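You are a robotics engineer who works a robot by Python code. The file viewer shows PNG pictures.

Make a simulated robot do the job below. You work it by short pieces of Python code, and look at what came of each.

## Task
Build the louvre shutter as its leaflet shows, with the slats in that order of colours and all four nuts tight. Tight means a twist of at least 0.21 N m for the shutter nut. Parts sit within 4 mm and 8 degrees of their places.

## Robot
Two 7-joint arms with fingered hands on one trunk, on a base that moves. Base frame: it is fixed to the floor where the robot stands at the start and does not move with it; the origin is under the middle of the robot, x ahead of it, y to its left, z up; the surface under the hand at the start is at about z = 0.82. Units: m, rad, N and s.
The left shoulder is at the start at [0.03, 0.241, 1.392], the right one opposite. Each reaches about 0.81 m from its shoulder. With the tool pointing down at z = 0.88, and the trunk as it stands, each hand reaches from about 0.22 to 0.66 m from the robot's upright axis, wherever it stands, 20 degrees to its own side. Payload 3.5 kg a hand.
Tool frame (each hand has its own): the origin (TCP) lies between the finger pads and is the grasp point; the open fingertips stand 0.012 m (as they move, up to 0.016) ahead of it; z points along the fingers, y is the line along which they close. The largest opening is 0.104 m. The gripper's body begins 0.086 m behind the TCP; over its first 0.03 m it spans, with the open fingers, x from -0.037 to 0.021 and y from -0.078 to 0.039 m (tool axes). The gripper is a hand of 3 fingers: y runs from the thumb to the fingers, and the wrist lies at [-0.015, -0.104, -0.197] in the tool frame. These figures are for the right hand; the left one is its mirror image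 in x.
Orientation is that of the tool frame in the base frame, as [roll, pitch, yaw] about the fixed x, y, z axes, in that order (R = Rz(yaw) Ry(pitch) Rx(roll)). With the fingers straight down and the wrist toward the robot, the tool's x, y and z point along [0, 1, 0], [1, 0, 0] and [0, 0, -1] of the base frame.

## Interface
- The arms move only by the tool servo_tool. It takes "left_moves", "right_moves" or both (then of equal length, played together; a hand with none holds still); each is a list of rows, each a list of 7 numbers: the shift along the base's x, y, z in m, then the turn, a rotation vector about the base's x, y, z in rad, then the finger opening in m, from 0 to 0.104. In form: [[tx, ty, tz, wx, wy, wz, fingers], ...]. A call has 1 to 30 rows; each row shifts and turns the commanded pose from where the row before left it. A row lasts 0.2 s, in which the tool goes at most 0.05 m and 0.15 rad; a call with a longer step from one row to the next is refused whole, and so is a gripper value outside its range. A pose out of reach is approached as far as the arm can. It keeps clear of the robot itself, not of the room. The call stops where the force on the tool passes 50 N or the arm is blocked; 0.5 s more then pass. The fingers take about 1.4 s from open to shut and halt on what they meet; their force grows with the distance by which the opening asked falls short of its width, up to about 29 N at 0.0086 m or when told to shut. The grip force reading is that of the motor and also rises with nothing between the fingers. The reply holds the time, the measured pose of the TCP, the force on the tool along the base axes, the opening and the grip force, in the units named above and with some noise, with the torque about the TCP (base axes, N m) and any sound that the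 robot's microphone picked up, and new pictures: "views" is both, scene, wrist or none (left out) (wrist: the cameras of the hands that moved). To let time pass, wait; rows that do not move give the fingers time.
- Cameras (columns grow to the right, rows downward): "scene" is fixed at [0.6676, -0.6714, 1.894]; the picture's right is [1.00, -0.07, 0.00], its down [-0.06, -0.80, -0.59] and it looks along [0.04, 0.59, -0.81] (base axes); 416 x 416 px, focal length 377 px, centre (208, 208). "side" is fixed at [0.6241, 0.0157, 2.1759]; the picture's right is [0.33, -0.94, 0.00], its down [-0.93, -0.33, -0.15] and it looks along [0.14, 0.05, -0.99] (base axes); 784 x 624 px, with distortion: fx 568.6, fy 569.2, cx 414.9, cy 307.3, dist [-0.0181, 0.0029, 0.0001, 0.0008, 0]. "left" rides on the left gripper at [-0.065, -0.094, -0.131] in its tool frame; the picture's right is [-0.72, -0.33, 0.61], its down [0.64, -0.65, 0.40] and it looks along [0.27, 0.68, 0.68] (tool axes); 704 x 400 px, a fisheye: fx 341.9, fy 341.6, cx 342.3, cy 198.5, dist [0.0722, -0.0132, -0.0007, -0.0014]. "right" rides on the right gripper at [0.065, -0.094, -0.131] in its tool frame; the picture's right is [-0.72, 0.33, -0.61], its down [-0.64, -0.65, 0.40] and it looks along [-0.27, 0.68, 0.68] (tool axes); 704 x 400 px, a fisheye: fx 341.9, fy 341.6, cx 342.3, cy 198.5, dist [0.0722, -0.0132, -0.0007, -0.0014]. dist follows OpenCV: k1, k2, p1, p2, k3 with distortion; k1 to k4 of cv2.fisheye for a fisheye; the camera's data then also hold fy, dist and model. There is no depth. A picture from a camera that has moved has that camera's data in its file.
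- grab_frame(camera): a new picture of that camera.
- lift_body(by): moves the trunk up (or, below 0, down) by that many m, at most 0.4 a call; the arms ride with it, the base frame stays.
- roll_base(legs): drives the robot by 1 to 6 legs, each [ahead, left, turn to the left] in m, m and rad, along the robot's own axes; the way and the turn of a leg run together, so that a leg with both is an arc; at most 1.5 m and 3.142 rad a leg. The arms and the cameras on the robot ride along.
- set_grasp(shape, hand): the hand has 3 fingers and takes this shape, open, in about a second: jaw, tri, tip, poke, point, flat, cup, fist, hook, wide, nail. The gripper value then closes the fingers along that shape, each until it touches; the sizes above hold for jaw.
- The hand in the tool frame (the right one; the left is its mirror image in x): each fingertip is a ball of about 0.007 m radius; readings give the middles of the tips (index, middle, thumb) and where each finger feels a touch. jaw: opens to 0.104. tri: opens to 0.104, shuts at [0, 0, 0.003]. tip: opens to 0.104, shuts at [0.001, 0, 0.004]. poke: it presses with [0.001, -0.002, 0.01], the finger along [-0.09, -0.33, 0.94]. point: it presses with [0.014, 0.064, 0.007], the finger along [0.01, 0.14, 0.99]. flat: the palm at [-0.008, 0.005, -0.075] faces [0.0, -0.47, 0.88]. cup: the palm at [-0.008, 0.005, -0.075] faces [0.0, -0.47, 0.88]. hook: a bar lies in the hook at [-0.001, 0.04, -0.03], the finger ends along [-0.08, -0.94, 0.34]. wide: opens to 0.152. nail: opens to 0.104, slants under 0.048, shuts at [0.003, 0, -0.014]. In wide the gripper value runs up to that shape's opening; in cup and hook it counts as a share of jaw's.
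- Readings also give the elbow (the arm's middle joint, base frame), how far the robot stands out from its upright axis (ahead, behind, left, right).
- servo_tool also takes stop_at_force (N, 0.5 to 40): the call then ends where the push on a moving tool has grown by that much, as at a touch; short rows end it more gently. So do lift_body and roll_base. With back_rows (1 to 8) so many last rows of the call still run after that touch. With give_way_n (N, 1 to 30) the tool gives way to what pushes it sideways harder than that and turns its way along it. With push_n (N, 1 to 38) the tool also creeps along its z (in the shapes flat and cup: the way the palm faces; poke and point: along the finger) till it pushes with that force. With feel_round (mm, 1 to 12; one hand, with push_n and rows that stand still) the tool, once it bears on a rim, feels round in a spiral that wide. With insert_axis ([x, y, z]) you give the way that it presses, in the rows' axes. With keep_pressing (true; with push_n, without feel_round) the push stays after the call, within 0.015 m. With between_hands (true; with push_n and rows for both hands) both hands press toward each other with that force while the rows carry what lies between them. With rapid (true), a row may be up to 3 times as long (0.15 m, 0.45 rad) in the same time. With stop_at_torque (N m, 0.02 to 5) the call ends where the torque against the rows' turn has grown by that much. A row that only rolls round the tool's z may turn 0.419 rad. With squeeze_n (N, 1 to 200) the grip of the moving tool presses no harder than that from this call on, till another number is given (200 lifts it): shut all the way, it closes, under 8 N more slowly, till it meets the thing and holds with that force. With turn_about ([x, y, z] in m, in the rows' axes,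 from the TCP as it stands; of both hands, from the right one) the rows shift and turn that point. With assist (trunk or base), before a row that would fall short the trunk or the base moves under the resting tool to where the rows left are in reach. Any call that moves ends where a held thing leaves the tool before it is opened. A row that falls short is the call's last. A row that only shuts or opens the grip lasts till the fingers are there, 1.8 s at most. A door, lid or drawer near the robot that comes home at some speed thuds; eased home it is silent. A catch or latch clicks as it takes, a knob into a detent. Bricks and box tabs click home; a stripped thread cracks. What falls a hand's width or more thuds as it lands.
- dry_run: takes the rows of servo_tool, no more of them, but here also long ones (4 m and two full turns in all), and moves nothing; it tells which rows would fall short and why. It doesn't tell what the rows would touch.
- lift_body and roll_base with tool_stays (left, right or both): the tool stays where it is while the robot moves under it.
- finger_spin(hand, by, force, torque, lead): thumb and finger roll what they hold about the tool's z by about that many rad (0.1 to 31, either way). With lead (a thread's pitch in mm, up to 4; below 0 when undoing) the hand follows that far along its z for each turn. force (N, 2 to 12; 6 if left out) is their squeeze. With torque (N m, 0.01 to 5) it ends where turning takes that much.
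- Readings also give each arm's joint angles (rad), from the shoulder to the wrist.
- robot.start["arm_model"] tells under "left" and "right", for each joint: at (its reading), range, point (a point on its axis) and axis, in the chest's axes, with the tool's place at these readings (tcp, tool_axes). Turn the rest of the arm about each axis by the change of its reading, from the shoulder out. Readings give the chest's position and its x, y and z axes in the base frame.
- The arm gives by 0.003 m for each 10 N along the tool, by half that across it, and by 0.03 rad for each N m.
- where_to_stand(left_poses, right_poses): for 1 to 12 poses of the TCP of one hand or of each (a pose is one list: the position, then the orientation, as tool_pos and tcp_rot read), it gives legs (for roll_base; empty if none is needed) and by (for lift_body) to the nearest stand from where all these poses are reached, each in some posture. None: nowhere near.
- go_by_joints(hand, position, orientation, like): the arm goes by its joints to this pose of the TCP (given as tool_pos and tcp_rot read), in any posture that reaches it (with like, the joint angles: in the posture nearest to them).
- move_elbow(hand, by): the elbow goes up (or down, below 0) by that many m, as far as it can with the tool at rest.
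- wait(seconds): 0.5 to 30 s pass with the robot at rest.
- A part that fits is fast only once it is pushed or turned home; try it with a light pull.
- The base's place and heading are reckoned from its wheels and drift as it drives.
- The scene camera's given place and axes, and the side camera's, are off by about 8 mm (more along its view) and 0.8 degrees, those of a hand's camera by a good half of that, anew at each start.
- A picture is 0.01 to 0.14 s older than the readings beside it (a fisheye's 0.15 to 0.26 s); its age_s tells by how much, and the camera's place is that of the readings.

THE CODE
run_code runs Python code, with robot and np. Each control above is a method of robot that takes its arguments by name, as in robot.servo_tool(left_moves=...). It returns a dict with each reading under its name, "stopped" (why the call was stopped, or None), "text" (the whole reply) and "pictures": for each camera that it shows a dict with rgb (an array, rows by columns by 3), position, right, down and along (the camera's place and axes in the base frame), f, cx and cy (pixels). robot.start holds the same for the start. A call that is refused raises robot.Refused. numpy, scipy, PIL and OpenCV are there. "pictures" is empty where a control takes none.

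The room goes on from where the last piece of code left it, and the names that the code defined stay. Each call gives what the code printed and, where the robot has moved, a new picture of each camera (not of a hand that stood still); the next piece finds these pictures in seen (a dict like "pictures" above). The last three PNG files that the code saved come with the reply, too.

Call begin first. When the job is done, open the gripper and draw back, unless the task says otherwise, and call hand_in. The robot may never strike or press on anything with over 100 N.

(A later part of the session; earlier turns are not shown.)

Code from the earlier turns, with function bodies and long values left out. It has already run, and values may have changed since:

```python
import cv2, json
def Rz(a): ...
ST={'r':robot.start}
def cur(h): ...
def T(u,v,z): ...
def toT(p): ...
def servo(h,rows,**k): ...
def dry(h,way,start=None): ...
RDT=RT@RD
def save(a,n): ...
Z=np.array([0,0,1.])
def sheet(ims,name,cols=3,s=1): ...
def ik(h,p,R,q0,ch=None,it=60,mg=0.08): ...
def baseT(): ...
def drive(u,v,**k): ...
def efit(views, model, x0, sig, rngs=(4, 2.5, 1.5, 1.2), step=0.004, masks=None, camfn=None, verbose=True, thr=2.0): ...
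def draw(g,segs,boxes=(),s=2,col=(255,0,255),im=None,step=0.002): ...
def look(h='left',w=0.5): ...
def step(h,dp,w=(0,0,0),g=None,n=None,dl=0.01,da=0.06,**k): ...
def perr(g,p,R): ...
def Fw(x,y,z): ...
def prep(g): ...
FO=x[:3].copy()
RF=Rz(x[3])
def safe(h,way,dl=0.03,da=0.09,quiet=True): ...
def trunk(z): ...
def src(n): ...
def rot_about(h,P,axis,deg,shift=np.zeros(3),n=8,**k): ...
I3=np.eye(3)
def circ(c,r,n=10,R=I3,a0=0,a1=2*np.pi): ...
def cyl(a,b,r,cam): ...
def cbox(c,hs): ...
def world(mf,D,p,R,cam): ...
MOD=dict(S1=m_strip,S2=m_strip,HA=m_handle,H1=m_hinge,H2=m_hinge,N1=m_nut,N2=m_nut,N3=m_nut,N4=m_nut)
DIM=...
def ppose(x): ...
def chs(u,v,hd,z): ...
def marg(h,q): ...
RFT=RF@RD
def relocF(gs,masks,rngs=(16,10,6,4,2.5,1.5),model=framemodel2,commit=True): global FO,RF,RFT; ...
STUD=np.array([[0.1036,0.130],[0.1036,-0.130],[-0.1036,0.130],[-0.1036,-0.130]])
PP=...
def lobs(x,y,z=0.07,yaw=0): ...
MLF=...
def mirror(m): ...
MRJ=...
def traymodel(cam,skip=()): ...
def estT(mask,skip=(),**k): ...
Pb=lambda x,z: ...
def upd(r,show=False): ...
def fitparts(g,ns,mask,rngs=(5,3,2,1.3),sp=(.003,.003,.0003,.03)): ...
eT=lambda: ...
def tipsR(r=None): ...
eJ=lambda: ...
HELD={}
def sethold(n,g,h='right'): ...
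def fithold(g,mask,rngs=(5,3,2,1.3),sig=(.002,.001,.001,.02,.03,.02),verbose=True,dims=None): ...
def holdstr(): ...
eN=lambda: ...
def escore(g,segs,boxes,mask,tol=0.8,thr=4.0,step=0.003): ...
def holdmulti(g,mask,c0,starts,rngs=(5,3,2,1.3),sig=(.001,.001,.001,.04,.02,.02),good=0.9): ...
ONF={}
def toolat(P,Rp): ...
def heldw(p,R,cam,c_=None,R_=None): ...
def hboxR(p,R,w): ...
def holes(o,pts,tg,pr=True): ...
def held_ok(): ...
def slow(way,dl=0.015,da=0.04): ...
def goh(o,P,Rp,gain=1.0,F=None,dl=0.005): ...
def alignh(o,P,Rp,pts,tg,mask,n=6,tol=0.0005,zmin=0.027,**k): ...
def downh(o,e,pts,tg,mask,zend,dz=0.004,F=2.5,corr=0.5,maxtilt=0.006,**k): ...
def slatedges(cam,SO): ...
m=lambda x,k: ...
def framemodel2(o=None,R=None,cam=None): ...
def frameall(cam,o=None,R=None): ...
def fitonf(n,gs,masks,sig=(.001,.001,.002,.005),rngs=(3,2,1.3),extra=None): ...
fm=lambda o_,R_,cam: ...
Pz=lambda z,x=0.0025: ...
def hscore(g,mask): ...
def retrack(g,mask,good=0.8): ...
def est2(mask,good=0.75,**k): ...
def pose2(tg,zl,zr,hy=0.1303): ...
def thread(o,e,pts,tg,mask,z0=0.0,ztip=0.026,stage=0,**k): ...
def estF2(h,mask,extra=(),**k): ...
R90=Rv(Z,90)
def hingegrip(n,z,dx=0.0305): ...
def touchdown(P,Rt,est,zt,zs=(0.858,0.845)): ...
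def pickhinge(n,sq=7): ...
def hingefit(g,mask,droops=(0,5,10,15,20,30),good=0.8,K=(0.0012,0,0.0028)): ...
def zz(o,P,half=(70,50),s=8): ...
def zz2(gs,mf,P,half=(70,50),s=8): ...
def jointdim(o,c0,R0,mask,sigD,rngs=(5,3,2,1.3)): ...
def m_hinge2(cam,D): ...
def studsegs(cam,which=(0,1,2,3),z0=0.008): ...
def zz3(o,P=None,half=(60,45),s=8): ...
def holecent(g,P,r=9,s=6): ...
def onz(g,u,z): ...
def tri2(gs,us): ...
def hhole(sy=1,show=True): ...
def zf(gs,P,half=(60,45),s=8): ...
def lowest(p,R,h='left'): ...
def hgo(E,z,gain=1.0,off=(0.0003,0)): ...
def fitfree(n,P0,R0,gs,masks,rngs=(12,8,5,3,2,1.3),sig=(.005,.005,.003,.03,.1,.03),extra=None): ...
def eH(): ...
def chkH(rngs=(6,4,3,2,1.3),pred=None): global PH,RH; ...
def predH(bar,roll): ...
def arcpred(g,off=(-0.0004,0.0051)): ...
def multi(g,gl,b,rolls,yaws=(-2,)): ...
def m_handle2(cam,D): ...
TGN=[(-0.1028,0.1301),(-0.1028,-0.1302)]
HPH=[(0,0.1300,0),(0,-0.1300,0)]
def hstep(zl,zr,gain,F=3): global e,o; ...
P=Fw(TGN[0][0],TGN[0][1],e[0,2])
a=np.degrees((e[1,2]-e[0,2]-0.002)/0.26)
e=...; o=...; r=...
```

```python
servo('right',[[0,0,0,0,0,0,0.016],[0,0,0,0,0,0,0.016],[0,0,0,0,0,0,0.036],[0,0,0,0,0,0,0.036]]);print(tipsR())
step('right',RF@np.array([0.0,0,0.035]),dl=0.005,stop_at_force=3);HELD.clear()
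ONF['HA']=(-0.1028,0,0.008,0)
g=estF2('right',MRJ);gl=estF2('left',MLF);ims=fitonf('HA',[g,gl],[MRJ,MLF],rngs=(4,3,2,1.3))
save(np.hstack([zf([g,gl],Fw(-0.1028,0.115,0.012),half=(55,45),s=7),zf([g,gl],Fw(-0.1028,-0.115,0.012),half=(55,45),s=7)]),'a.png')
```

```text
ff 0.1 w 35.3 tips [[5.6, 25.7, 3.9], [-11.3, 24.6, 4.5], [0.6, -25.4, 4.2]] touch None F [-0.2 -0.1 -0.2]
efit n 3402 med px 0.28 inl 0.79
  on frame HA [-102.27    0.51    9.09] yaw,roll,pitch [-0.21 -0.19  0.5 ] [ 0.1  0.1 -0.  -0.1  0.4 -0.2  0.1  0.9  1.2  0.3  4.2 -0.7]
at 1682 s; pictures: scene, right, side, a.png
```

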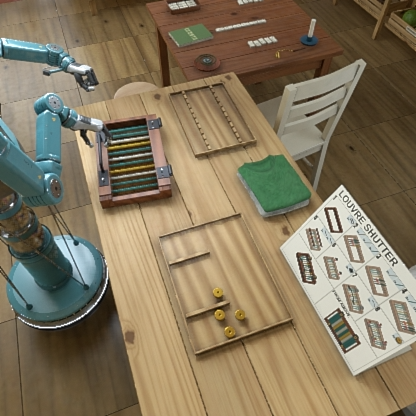

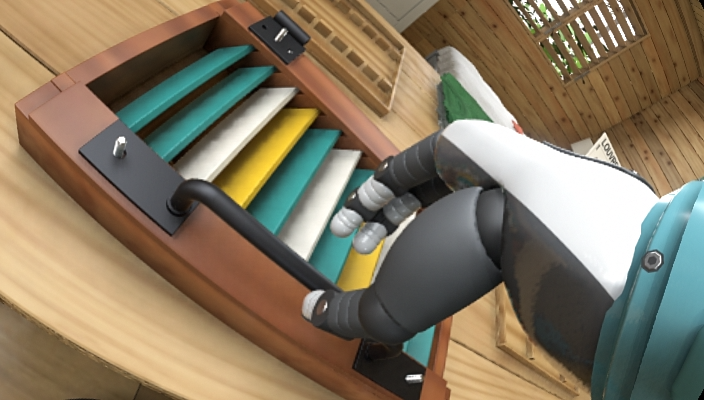

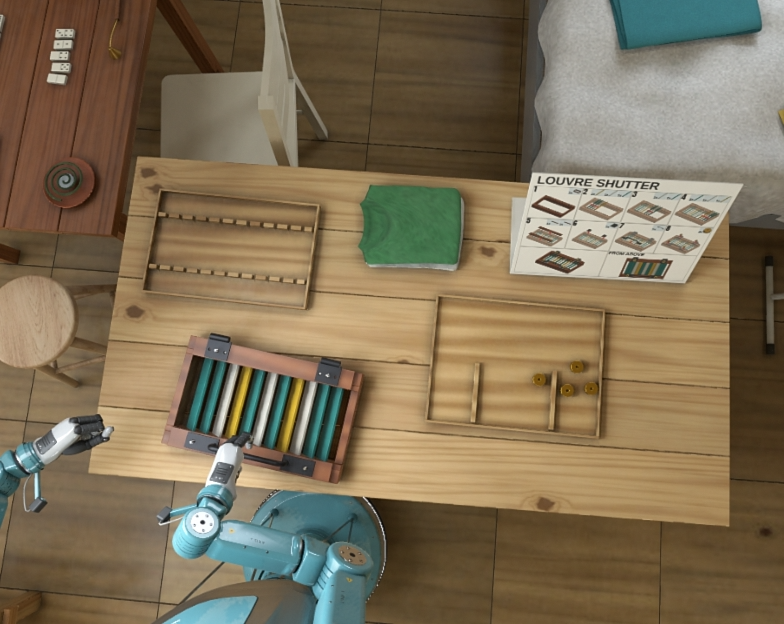

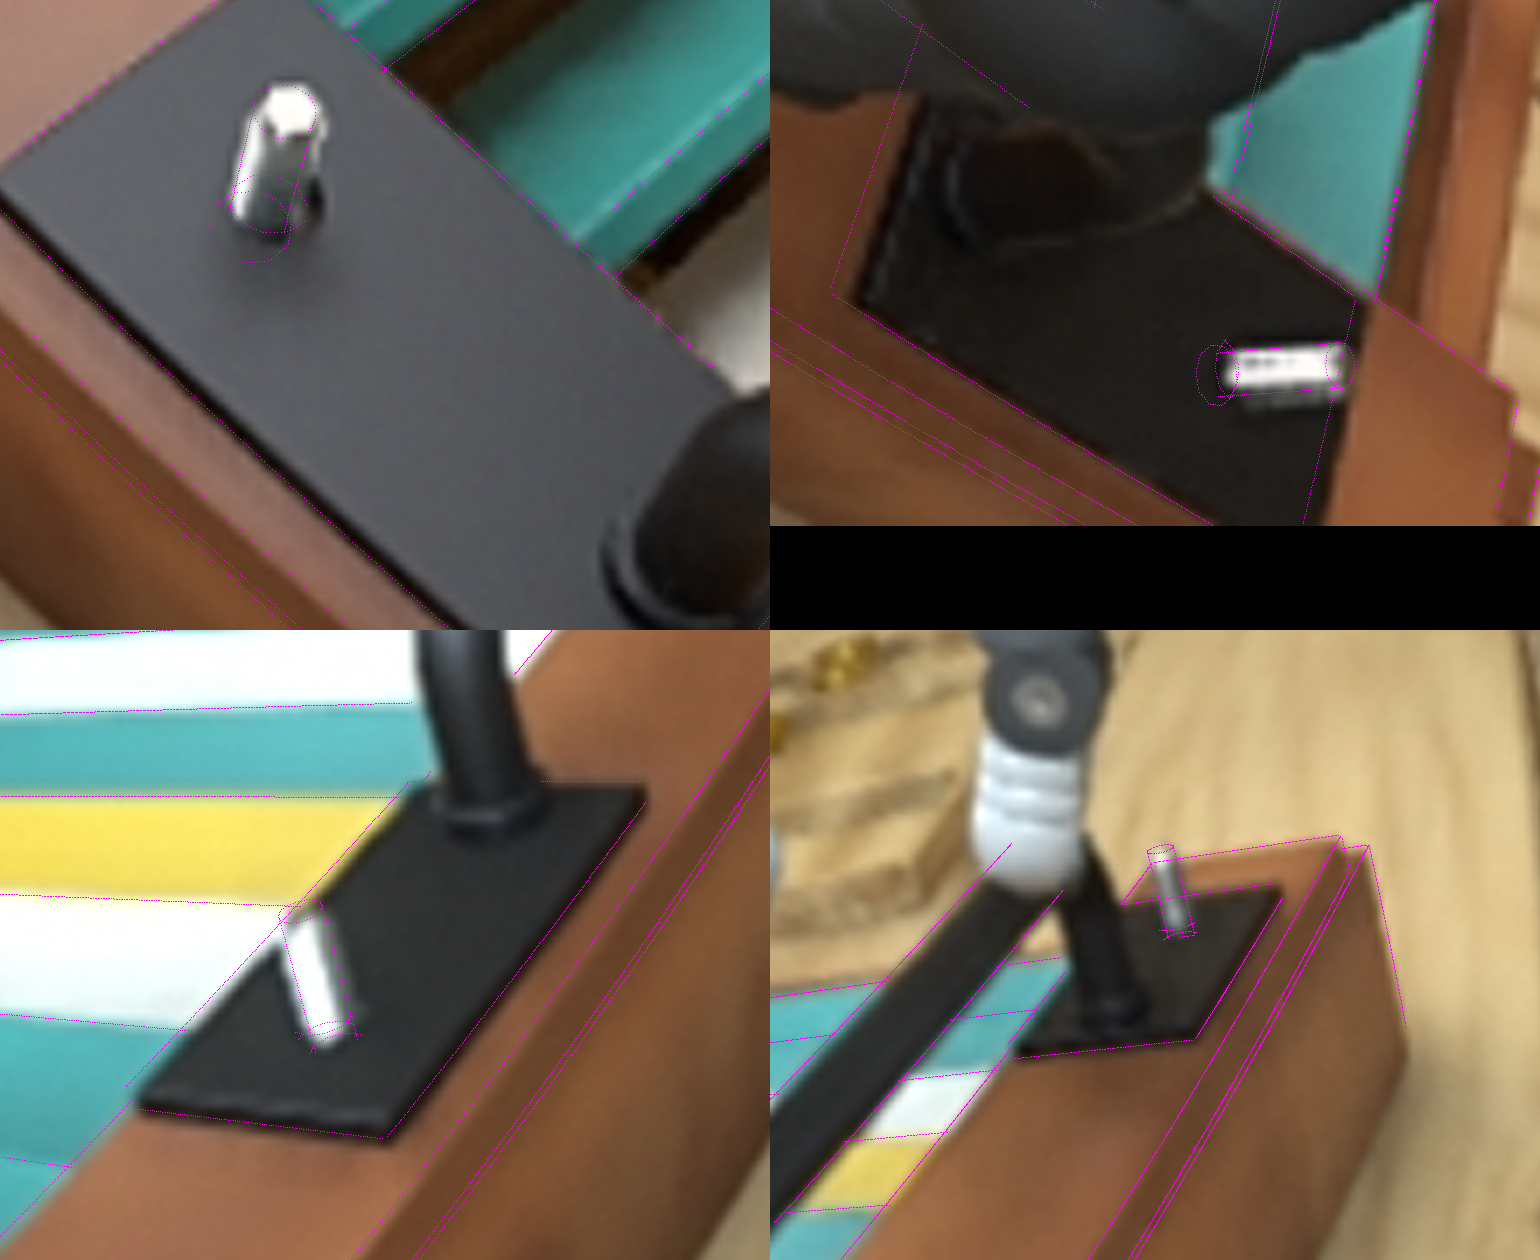

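```python
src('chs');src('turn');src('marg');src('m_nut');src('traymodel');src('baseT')
print([toT(Fw(s[0],s[1],0.03)).round(3) for s in STUD],np.degrees(np.arctan2(*toT(RF[:,0])[[1,0]])))
print(toT(np.array(ST['r']['chest position'])),baseT())
```

```text
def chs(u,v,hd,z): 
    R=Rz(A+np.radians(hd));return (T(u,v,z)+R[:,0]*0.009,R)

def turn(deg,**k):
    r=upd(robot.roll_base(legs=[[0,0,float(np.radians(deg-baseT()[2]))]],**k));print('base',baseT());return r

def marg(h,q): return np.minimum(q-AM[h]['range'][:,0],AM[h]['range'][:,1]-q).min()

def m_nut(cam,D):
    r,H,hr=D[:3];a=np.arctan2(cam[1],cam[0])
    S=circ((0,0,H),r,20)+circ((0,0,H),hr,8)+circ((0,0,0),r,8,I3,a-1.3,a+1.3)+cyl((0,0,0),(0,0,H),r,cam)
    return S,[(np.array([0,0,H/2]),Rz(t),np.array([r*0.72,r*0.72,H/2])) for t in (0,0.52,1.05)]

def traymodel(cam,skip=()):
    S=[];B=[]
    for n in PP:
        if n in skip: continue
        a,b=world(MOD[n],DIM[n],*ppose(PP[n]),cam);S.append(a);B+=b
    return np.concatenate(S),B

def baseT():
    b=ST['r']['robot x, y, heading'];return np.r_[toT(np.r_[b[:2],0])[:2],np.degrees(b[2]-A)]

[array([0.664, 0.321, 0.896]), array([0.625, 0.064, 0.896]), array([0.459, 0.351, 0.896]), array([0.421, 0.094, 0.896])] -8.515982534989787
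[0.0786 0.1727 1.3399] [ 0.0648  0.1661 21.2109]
at 1682 s; pictures: none, as the robot has not moved
```

```python
import time
def bestyaw(P,ch,yaws):
    out=[]
    for y in yaws:
        R=Rz(np.radians(y))@RDT;b=-1
        for q0 in ([0.2,0.5,-0.2,1.5,0.3,-1.3,0.2-np.radians(y)],):
            q,e_,pts=ik('right',P,R,q0,ch,mg=0.25,it=40)
            if e_<0.001: b=max(b,min(marg('right',q),q[3]-0.3))
        out.append(b)
    return np.array(out)
yaws=[-60,-40,-20,0,20,40,60,80]
tg={'N3':T(0.689,-0.504,0.842),'N4':T(0.64,-0.54,0.842),'N1':T(0.652,-0.42,0.842),**{'s%d'%i:Fw(s[0],s[1],0.028) for i,s in enumerate(STUD)}}
t0=time.time()
for st in [(0.175,0.0,0,1.31),(0.175,0.05,10,1.31),(0.175,0.1,21,1.31),(0.175,0.0,21,1.31),(0.13,0.0,21,1.31),(0.13,0.05,10,1.31),(0.175,0.1,0,1.31),(0.065,0.166,21,1.34)]:
    ch=chs(*st);print(st)
    for n,P in tg.items(): print('   ',n,' '.join('%4.1f'%b if b>0 else '  - ' for b in bestyaw(P,ch,yaws)))
print(time.time()-t0)
```

```text
(0.175, 0.0, 0, 1.31)
    N3  0.7  0.8  0.8  0.6  0.3   -    -    - 
    N4  0.9  1.0  0.9  0.7  0.5   -    -    - 
    N1  0.6  0.8  1.0  1.0  1.0  0.7  0.4   - 
    s0   -    -    -    -    -    -    -    - 
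    s1   -    -   0.2  0.2  0.2  0.2  0.2  0.2
    s2   -    -    -    -    -    -    -    - 
    s3   -    -    -   0.2  0.2  0.3  0.3  0.2
(0.175, 0.05, 10, 1.31)
    N3  0.8  0.8  0.8  0.6  0.1   -    -    - 
    N4  0.9  0.9  0.8  0.6  0.2   -    -    - 
    N1  0.7  0.9  1.0  1.0  0.9  0.7  0.4   - 
    s0   -    -    -    -    -    -    -    - 
    s1   -    -   0.3  0.4  0.4  0.4  0.4  0.4
    s2   -    -    -    -    -    -    -    - 
    s3   -    -   0.2  0.3  0.4  0.3  0.3  0.4
(0.175, 0.1, 21, 1.31)
    N3  0.8  0.8  0.6  0.3   -    -    -    - 
    N4  0.7  0.6  0.6  0.3   -    -    -    - 
    N1  0.7  0.6  0.5  0.5  0.7  0.5   -    - 
    s0   -    -    -   0.2  0.2  0.2  0.2  0.2
    s1   -   0.2  0.3  0.5  0.5  0.5  0.6  0.5
    s2   -    -    -    -    -   0.2  0.2  0.2
    s3   -    -   0.2   -    -    -    -    - 
(0.175, 0.0, 21, 1.31)
    N3  0.8  0.8  0.7  0.7  0.7  0.4   -    - 
    N4  0.6  0.5  0.5  0.5  0.7  0.4   -    - 
    N1  0.6  0.7  0.6  0.6  0.6  0.8  0.7  0.5
    s0   -    -    -    -    -    -    -    - 
    s1   -    -   0.3  0.4  0.4  0.4  0.4  0.4
    s2   -    -    -    -    -    -    -    - 
    s3   -    -    -   0.3  0.3  0.3  0.3  0.3
(0.13, 0.0, 21, 1.31)
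    N3  0.9  0.9  0.9  0.7  0.5   -    -    - 
    N4  0.9  0.8  0.7  0.7  0.5   -    -    - 
    N1  0.6  0.9  0.8  0.8  0.8  0.8  0.6  0.2
    s0   -    -    -    -    -    -    -    - 
    s1   -    -   0.4  0.4  0.4  0.4  0.4  0.4
    s2   -    -    -    -    -    -    -    - 
    s3   -    -    -   0.3  0.3  0.3  0.3  0.3
(0.13, 0.05, 10, 1.31)
    N3  0.5  0.6  0.5  0.1   -    -    -    - 
    N4  0.7  0.7  0.6  0.3   -    -    -    - 
    N1  0.7  1.0  1.0  0.9  0.7  0.4   -    - 
    s0   -    -    -    -    -    -    -    - 
    s1   -   0.2  0.3  0.4  0.4  0.4  0.4  0.4
    s2   -    -    -    -    -    -    -    - 
    s3   -    -   0.2  0.3  0.4  0.4  0.4  0.4
(0.175, 0.1, 0, 1.31)
    N3  0.3  0.3  0.1   -    -    -    -    - 
    N4  0.5  0.5  0.3   -    -    -    -    - 
    N1  0.8  1.0  0.9  0.8  0.5   -    -    - 
    s0   -    -    -    -    -    -    -    - 
    s1   -   0.3  0.3  0.4  0.4  0.4  0.4  0.3
    s2   -    -    -    -    -    -    -    - 
    s3   -    -   0.3  0.4  0.3  0.3  0.3  0.4
(0.065, 0.166, 21, 1.34)
    N3   -    -    -    -    -    -    -    - 
    N4   -    -    -    -    -    -    -    - 
    N1   -   0.1   -    -    -    -    -    - 
    s0   -    -    -   0.2  0.2  0.3  0.2   - 
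    s1  0.2  0.4  0.6  0.7  0.7  0.7  0.7  0.6
    s2   -    -   0.2  0.2  0.2  0.2  0.2  0.2
    s3   -   0.2  0.4  0.3  0.3  0.3  0.4  0.4
4.472108364105225
at 1682 s; pictures: none, as the robot has not moved
```

```python
safe('right',[(Fw(-0.08,-0.02,0.13),RFT),(T(0.52,-0.02,1.0),RDT)],dl=0.02)
safe('left',[lobs(-0.08,0.28,0.14)],dl=0.02)
upd(robot.set_grasp(shape='tip',hand='right'));servo('right',[[0,0,0,0,0,0,0.045]])
drive(0.125,0.02);trunk(1.32)
g=look('right');gl=look('left');ims=relocF([g,gl],[MRJ,MLF],model=fm);sheet(ims,'a.png',1)
print(RF.T@(cur('left')[0]-FO),toT(cur('right')[0]))
for yaw in (0,20):
    R=Rz(np.radians(yaw))@RDT
    print(yaw,dry('right',[(T(0.62,-0.35,0.96),R),(T(0.652,-0.42,0.90),R),(T(0.652,-0.42,0.84),R),(T(0.652,-0.42,0.93),R),(Fw(-0.1028,-0.13,0.08),R),(Fw(-0.1028,-0.13,0.02),R)]))
for q in [(-0.15,0.04,0.10),(-0.12,0.05,0.105),(0.04,0.03,0.10),(-0.02,0.03,0.10)]: print(q,dry('left',[lobs(*q)])[:150])
```

```text
base [ 0.1212  0.0167 21.039 ]
chest [0.1301, 0.0596, 1.321]
efit n 1666 med px 0.41 inl 0.64
[ 3.11 -1.98 -0.52] -0.042 [[-1.  -0.9  1.5 -5.9 -0.2  6.1]
 [ 1.   1.  -1.2 -3.8  5.6 -0.9]]
[-0.0004  0.141   0.1191] [ 0.5798 -0.1688  0.9808]
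0 right hand would fall short: row 20, 21, 22, 23 (row 20: the arm would meet the robot's body; short by 0.047 m and 0.0 rad; another posture of the arm reaches the last pose; with assist the robot looks for a place from which the rows are in reach)
right fingertips at the last pose, as now bent (base frame): [[0.413, 0.205, 0.883], [0.384, 0.188, 0.934], [0.355, 0.19, 0.884]]
20 right hand would fall short: row 20 (row 20: the arm would meet the robot's body; short by 0.031 m and 0.0 rad; another posture of the arm reaches the last pose; with assist the robot looks for a place from which the rows are in reach)
right fingertips at the last pose, as now bent (base frame): [[0.409, 0.215, 0.883], [0.387, 0.188, 0.934], [0.36, 0.18, 0.884]]
(-0.15, 0.04, 0.1) every row is in reach
left fingertips at the last pose, as now bent (base frame): [[0.291, 0.387, 1.011], [0.297, 0.401, 1.005], [0.317, 0.35, 0.998]]
(-0.12, 0.05, 0.105) every row is in reach
left fingertips at the last pose, as now bent (base frame): [[0.319, 0.4, 1.016], [0.325, 0.414, 1.01], [0.346, 0.363, 1.003]]
(0.04, 0.03, 0.1) every row is in reach
left fingertips at the last pose, as now bent (base frame): [[0.481, 0.399, 1.011], [0.487, 0.412, 1.005], [0.507, 0.362, 0.998]
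(-0.02, 0.03, 0.1) every row is in reach
left fingertips at the last pose, as now bent (base frame): [[0.421, 0.392, 1.011], [0.427, 0.406, 1.005], [0.448, 0.355, 0.998]
at 1694 s; pictures: scene, right, left, side, a.png
```

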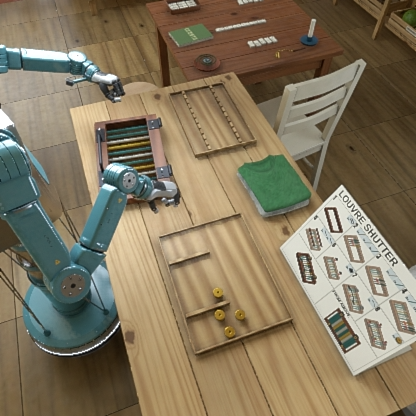

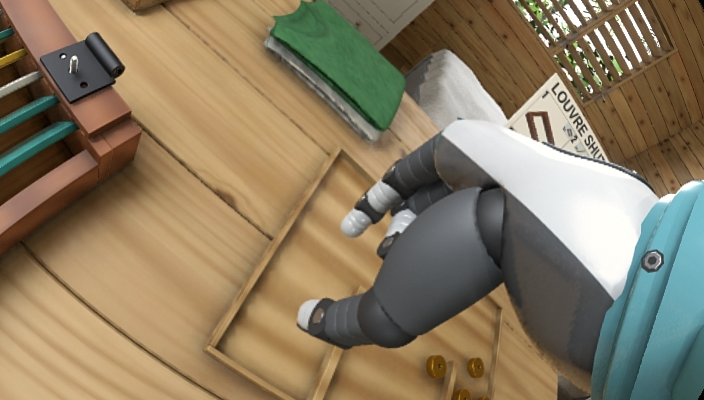

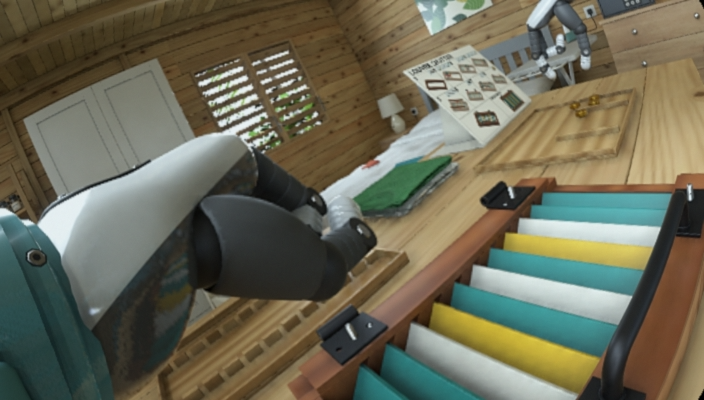

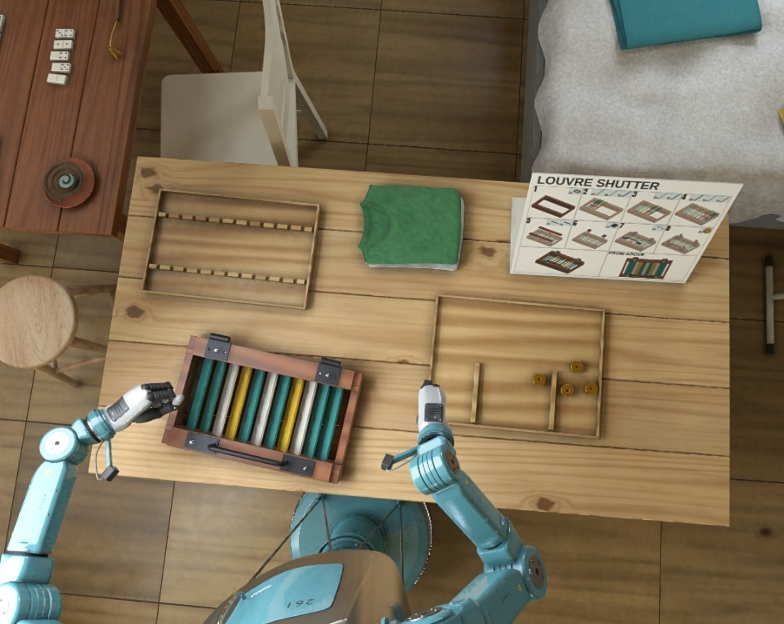

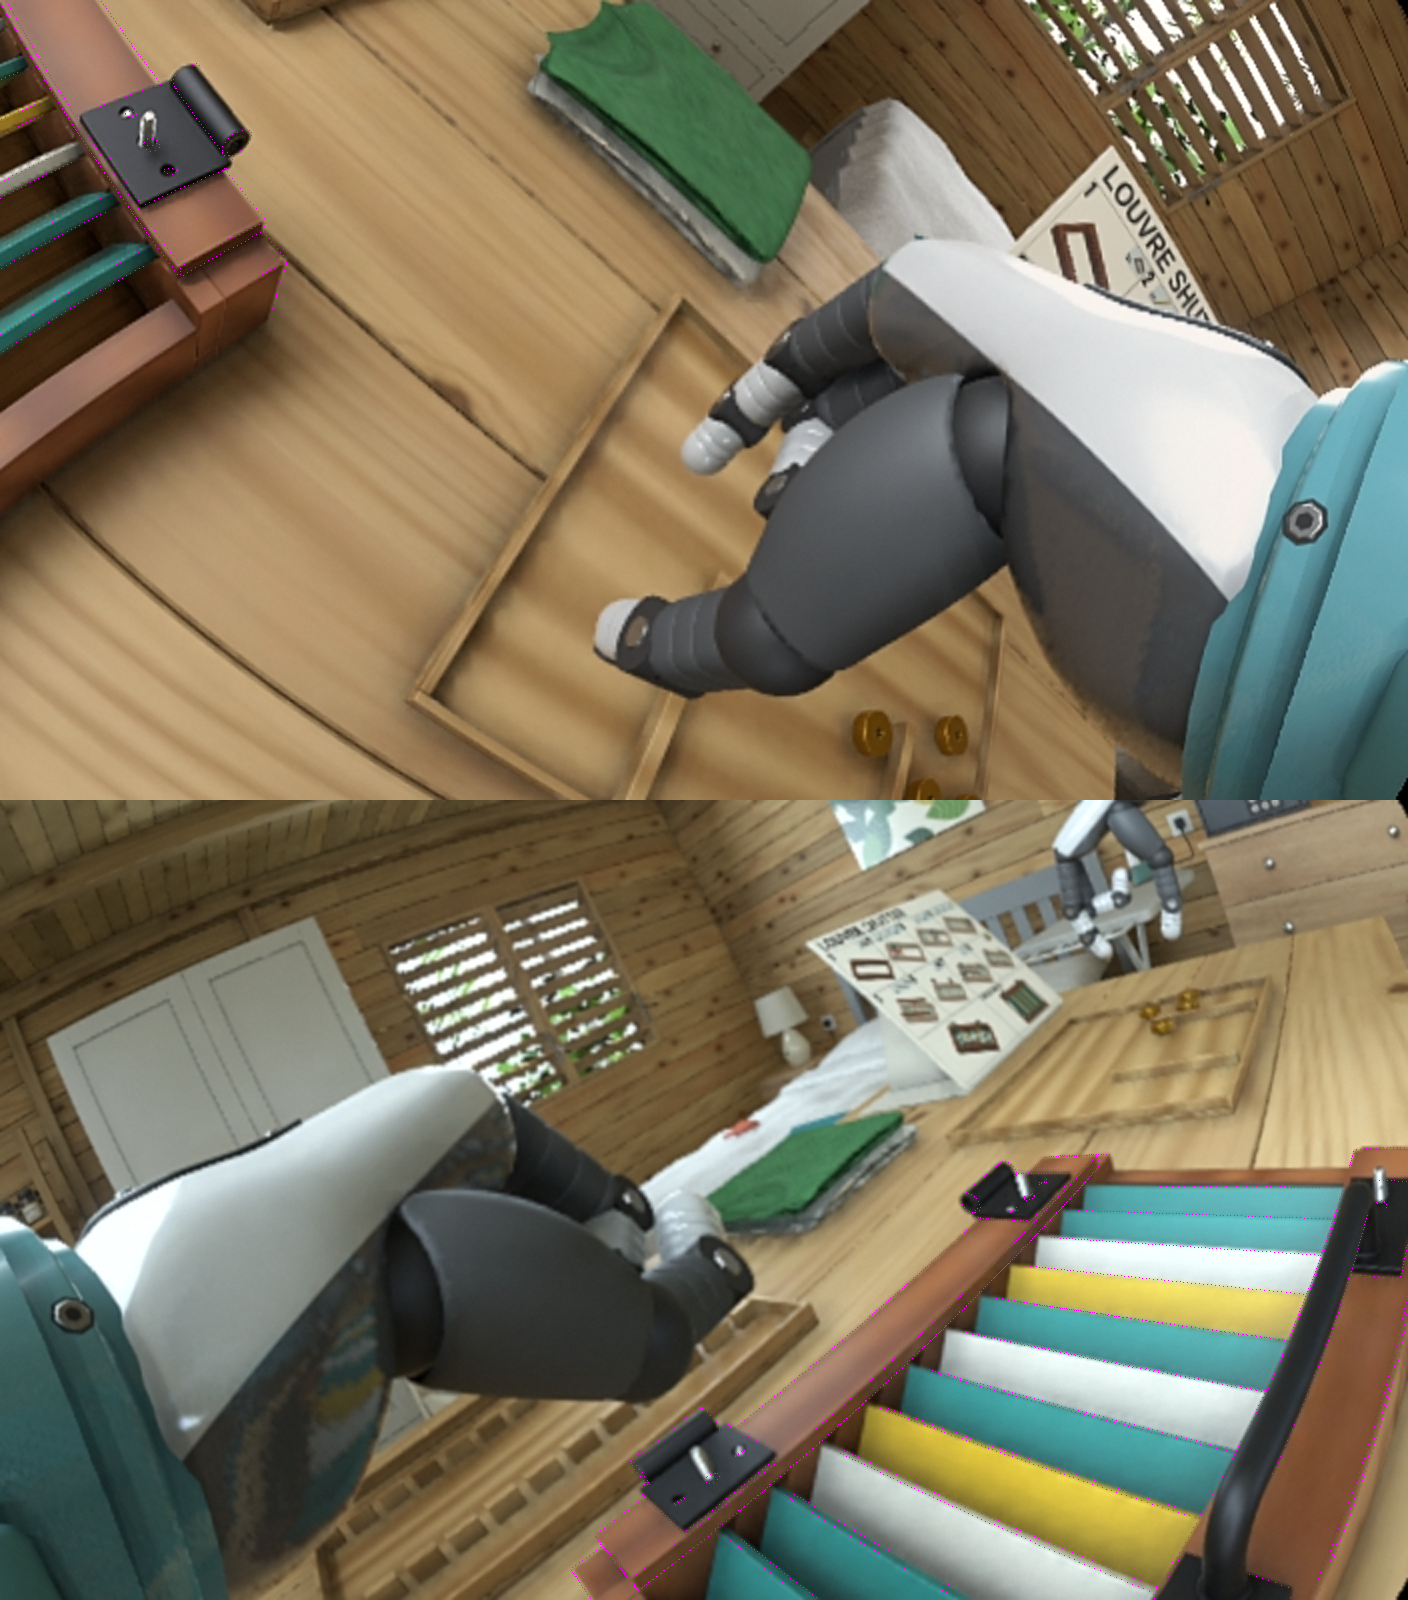

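```python
RN=R90@RFT
for yaw in (40,60,80):
    R=Rz(np.radians(yaw))@RDT
    print(yaw,dry('right',[(T(0.55,-0.1,0.96),R),(Fw(-0.1028,-0.13,0.08),R),(Fw(-0.1028,-0.13,0.02),R)])[:130])
print(dry('right',[(T(0.64,-0.1,0.96),RN),(Fw(0.104,-0.13,0.08),RN),(Fw(0.104,-0.13,0.02),RN)])[:130])
safe('right',[(T(0.62,-0.35,0.95),RDT),(T(0.652,-0.43,0.885),RDT)],dl=0.025)
g=look('right');save(draw(g,*traymodel(g['position'])),'a.png');save(cv2.resize(g['rgb'][220:400,230:480],None,fx=5,fy=5,interpolation=cv2.INTER_CUBIC),'b.png')
```

```text
40 every row is in reach
right fingertips at the last pose, as now bent (base frame): [[0.402, 0.222, 0.883], [0.39, 0.19, 0.934], [0
60 every row is in reach
right fingertips at the last pose, as now bent (base frame): [[0.393, 0.226, 0.883], [0.393, 0.192, 0.934], 
80 every row is in reach
right fingertips at the last pose, as now bent (base frame): [[0.383, 0.227, 0.883], [0.395, 0.195, 0.934], 
every row is in reach
right fingertips at the last pose, as now bent (base frame): [[0.588, 0.25, 0.883], [0.6, 0.218, 0.934], [0.
at 1698 s; pictures: scene, right, side, a.png, b.png
```

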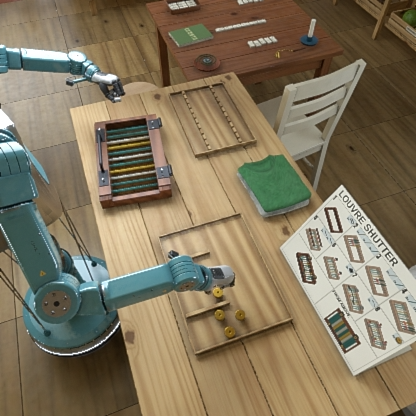

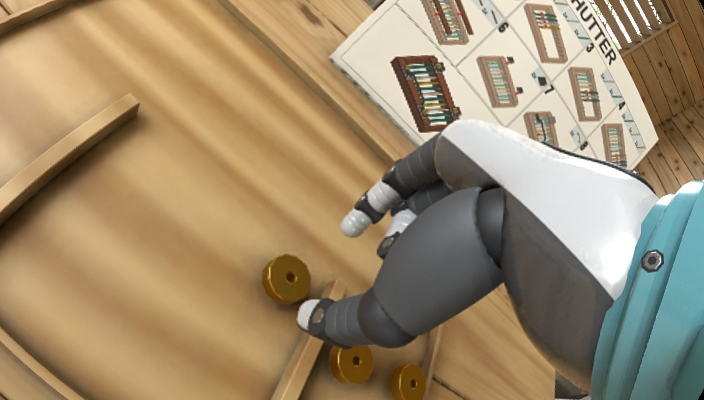

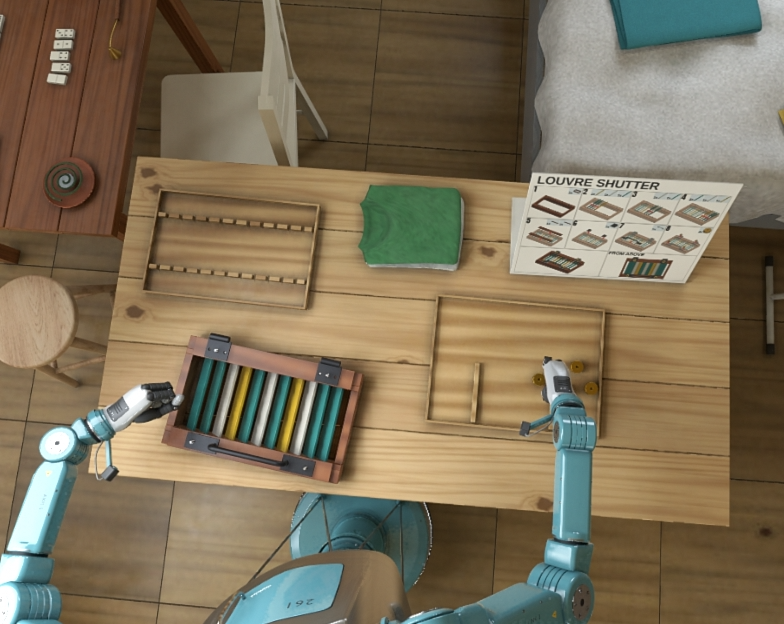

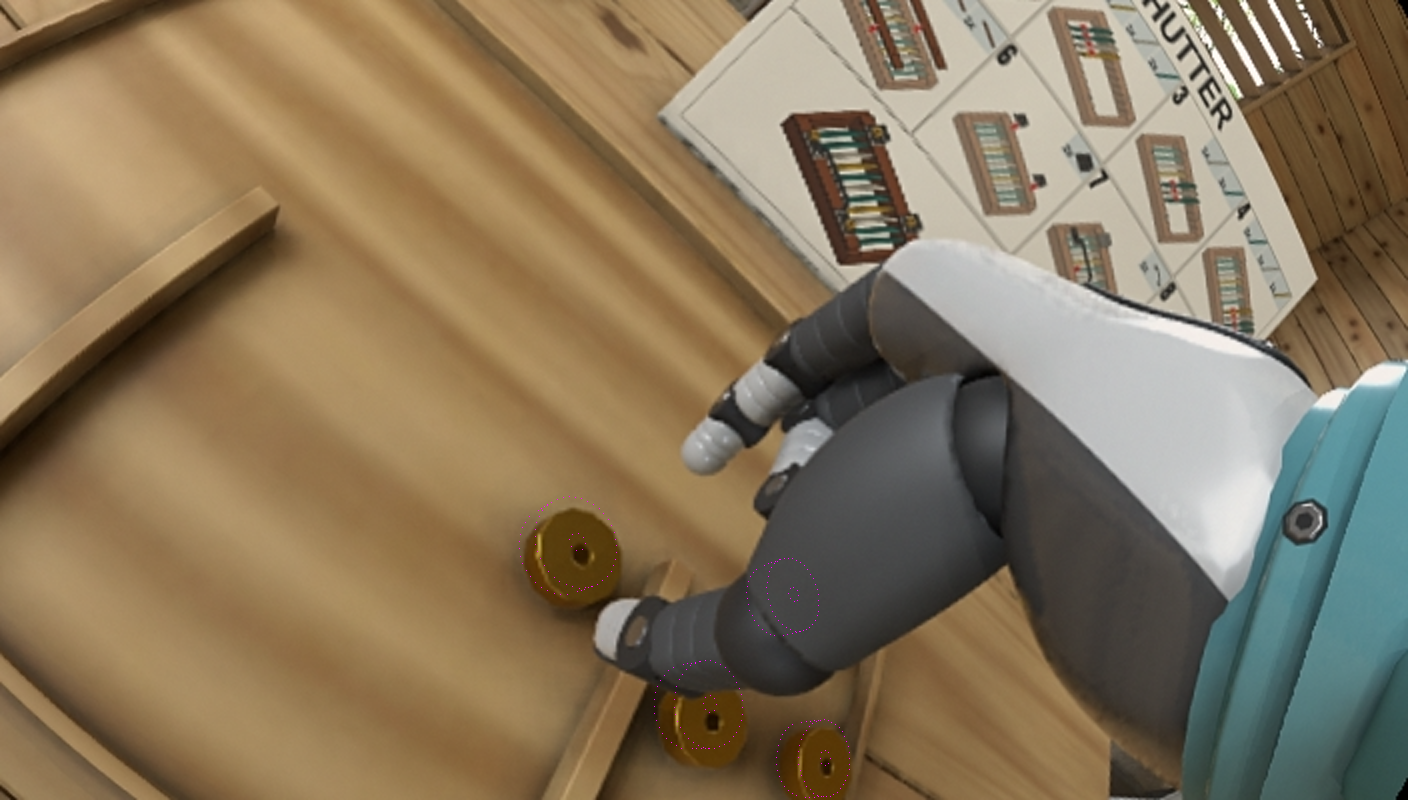

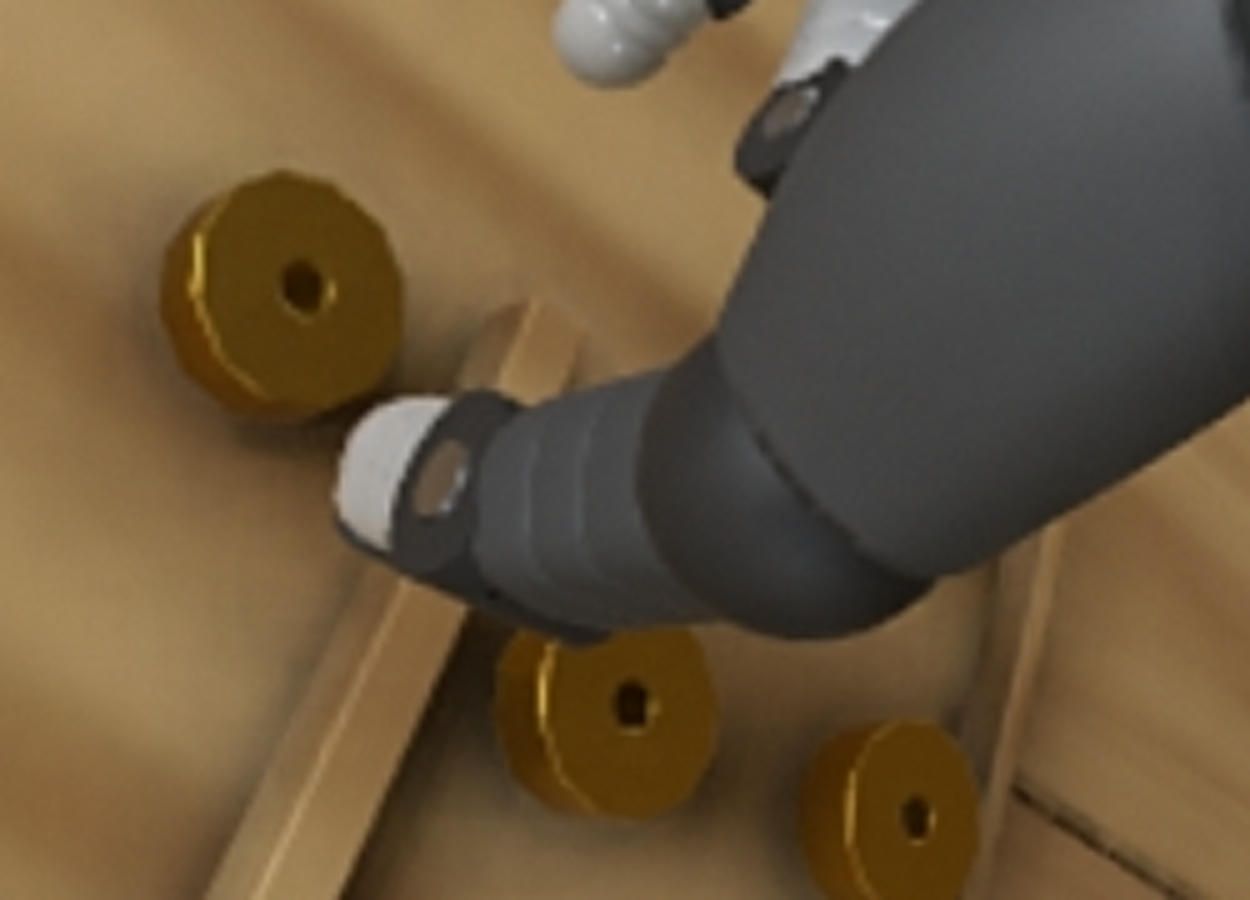

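```python
def m_nut2(cam,D):
    r,H,hr=D[:3];a=np.arctan2(cam[1],cam[0])
    S=circ((0,0,H),r-0.0003,14,I3,a+1.45,a+2*np.pi-1.45)+circ((0,0,H),hr,10)+circ((0,0,0),r-0.0003,10,I3,a-1.3,a+1.3)+cyl((0,0,0.001),(0,0,H-0.001),r,cam)
    return S,[(np.array([0,0,H/2]),Rz(t),np.array([r*0.66,r*0.66,H/2-0.0003])) for t in (0,0.52,1.05)]+[cbox((0,0,-10),(1,1,1))]
for n in ('N1','N2','N3','N4'): MOD[n]=m_nut2
def nutfit(g,n,mask=None,rngs=(9,6,4,2.5,1.5),sz=0.0003,pr=True):
    q=np.array(PP[n],float);m=lambda x,k:world(MOD[n],DIM[n],*ppose(np.r_[q[:3]+x,0]),g['position'])
    x,sd=efit([g],m,np.zeros(3),(.004,.004,sz),rngs=rngs,step=0.0015,masks=[MRJ if mask is None else mask],verbose=False);s=escore(dict(g,f32b=prep(g)),*m(x,0),MRJ if mask is None else mask)
    if pr: print('  ',n,'%.2f'%s,((q[:3]+x)*1000).round(1),'moved',(x*1000).round(1))
    PP[n]=list(np.r_[q[:2]+x[:2],q[2],0]);return m(x,0)
def zn(g,S,B,P,half=(50,40),s=9): return zz2([g],lambda k:(S,B),P,half,s)
d0=np.array(PP['N1'][:2]);S,B=nutfit(g,'N1');d=np.array(PP['N1'][:2])-d0
for n in ('N2','N3','N4'): PP[n][0]+=d[0];PP[n][1]+=d[1]
nutfit(g,'N4');nutfit(g,'N2')
def tonut(n,R,z,it=2):
    for i in range(it):
        g=look('right');S,B=nutfit(g,n,rngs=(6,4,2.5,1.5));dp,w=perr(g,T(PP[n][0],PP[n][1],z),R);print('   err',(toT(dp)*1000).round(1),(w*1000).round(0))
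        if np.linalg.norm(dp)<0.0007 and np.linalg.norm(w)<0.01: break
        r=step('right',dp,w,dl=0.004 if abs(dp[2])>0.012 else 0.002,stop_at_force=2.5)
        if r['stopped']: print(tipsR());break
    return g,S,B
g,S,B=tonut('N1',RDT,0.858,3)
g=look('right');S,B=nutfit(g,'N1',sz=0.005);save(zn(g,S,B,T(*PP['N1'][:3])),'a.png')
```

```text
N1 0.83 [ 649.4 -422.4  832.8] moved [-2.8 -2.9  0.4]
   N4 0.92 [ 637.1 -542.6  832.1] moved [0.3 0.8 0. ]
   N2 0.75 [ 628.5 -487.3  832.5] moved [-2.  -0.5  0.1]
   N1 0.75 [ 649.5 -422.5  832.8] moved [ 0.1 -0.2  0.4]
   err [ -1.    5.8 -25.1] [ 2. -0.  0.]
   N1 0.73 [ 650.8 -423.2  832.7] moved [ 1.2 -0.7  0.3]
   err [-0.2  0.6 -1.5] [ 2. -1.  1.]
   N1 0.73 [ 649.6 -422.4  832.6] moved [-1.1  0.8  0.2]
   err [0.4 0.4 1.1] [-9.  0.  2.]
   N1 0.88 [ 647.6 -421.3  836.5] moved [-2.   1.1  4.1]
at 1703 s; pictures: scene, right, side, a.png
```

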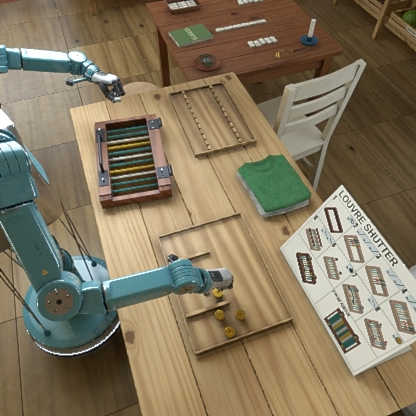

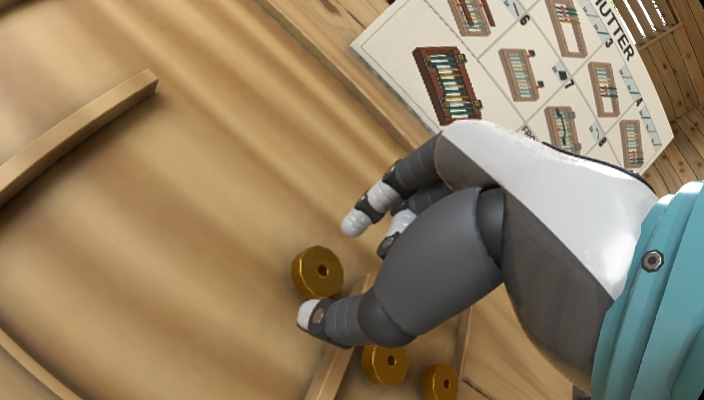

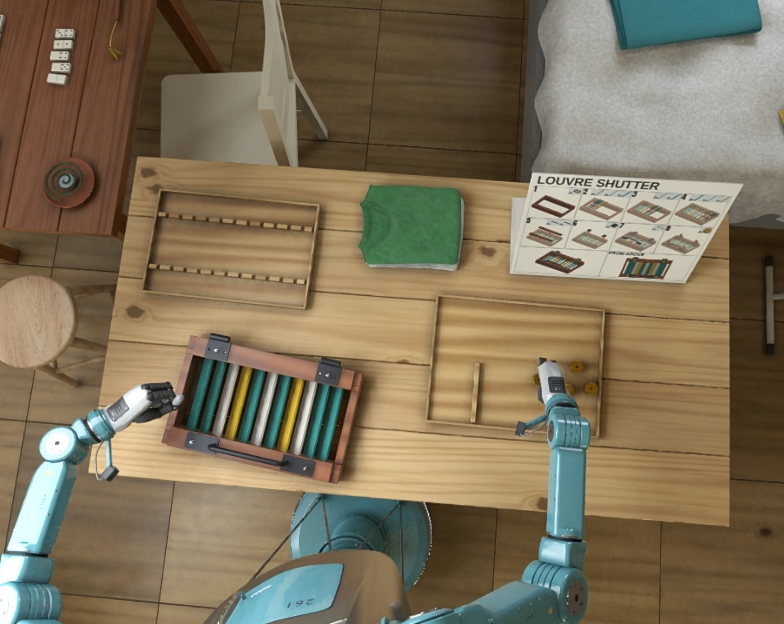

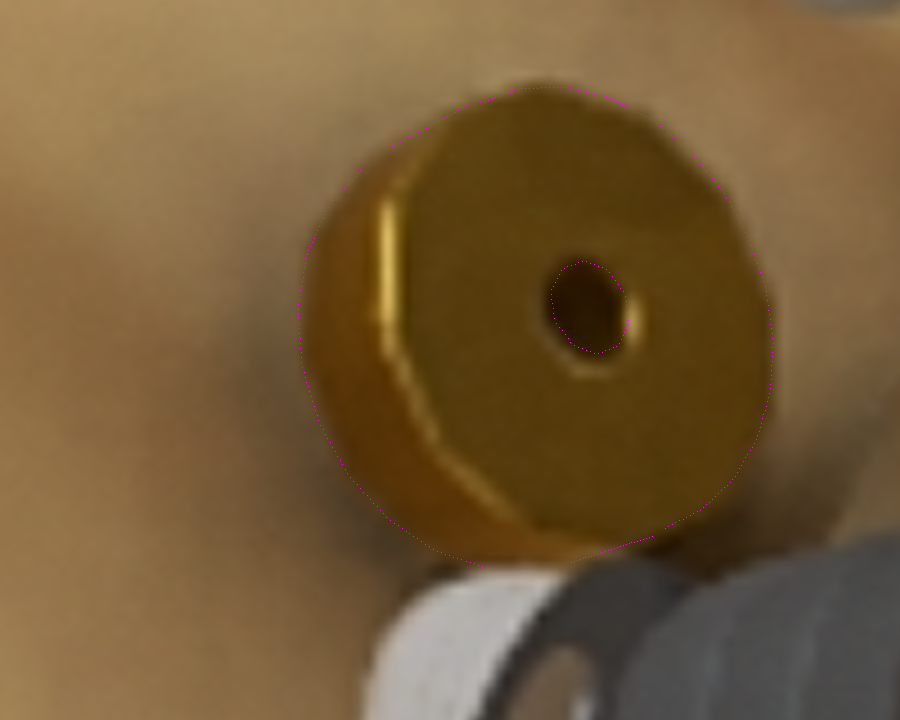

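```python
for n in ('N1','N2','N3','N4'): DIM[n]=np.array([0.0143,0.0106,0.0029])
g,S,B=tonut('N1',RDT,0.8415,3);print(toT(cur('right')[0]),tipsR())
g=look('right');S,B=nutfit(g,'N1',sz=0.005);print((g['R'].T@(T(*PP['N1'][:3])-g['p'])*1000).round(1))
r=servo('right',[[0,0,0,0,0,0,0.034],[0,0,0,0,0,0,0.0],[0,0,0,0,0,0,0.0]],squeeze_n=6);g=look('right');print(tipsR())
S,B=nutfit(g,'N1',rngs=(5,3,2,1.3));print((g['R'].T@(T(*PP['N1'][:3])-g['p'])*1000).round(1));save(zn(g,S,B,T(*PP['N1'][:3])),'a.png')
```

```text
N1 0.88 [ 650.2 -423.   832.5] moved [ 2.6 -1.7  0.1]
   err [  0.9   0.1 -17. ] [ 2.  1. -7.]
   N1 0.90 [ 649.5 -423.3  832.4] moved [-0.7 -0.3 -0. ]
   err [-2.3 -0.5  0.5] [ 2. -0.  1.]
   N1 0.79 [ 648.8 -422.7  832.4] moved [-0.7  0.6 -0. ]
   err [-1.1  0.2  1. ] [ 1. -1.  2.]
[ 0.648  -0.4216  0.8422] ff 0.1 w 45.0 tips [[0.4, 29.2, 3.8], [-9.0, -3.7, -47.3], [0.2, -31.0, 2.6]] touch None F [-0.7  0.5  0.5]
   N1 0.79 [ 647.6 -421.5  834.2] moved [-1.2  1.2  1.7]
[0.1 0.1 9.7]
ff 6.7 w 24.6 tips [[0.2, 19.0, 3.3], [-9.6, -3.3, -58.6], [-0.1, -19.4, 2.8]] touch [[0.5, 15.0, 4.9], None, [-1.0, -14.7, 3.1]] F [ 0.3 -0.  -0.1]
   N1 0.75 [ 646.4 -422.3  832.3] moved [-1.1 -0.8 -0.1]
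[-0.7 -1.   9.6]
at 1711 s; pictures: scene, right, side, a.png
```

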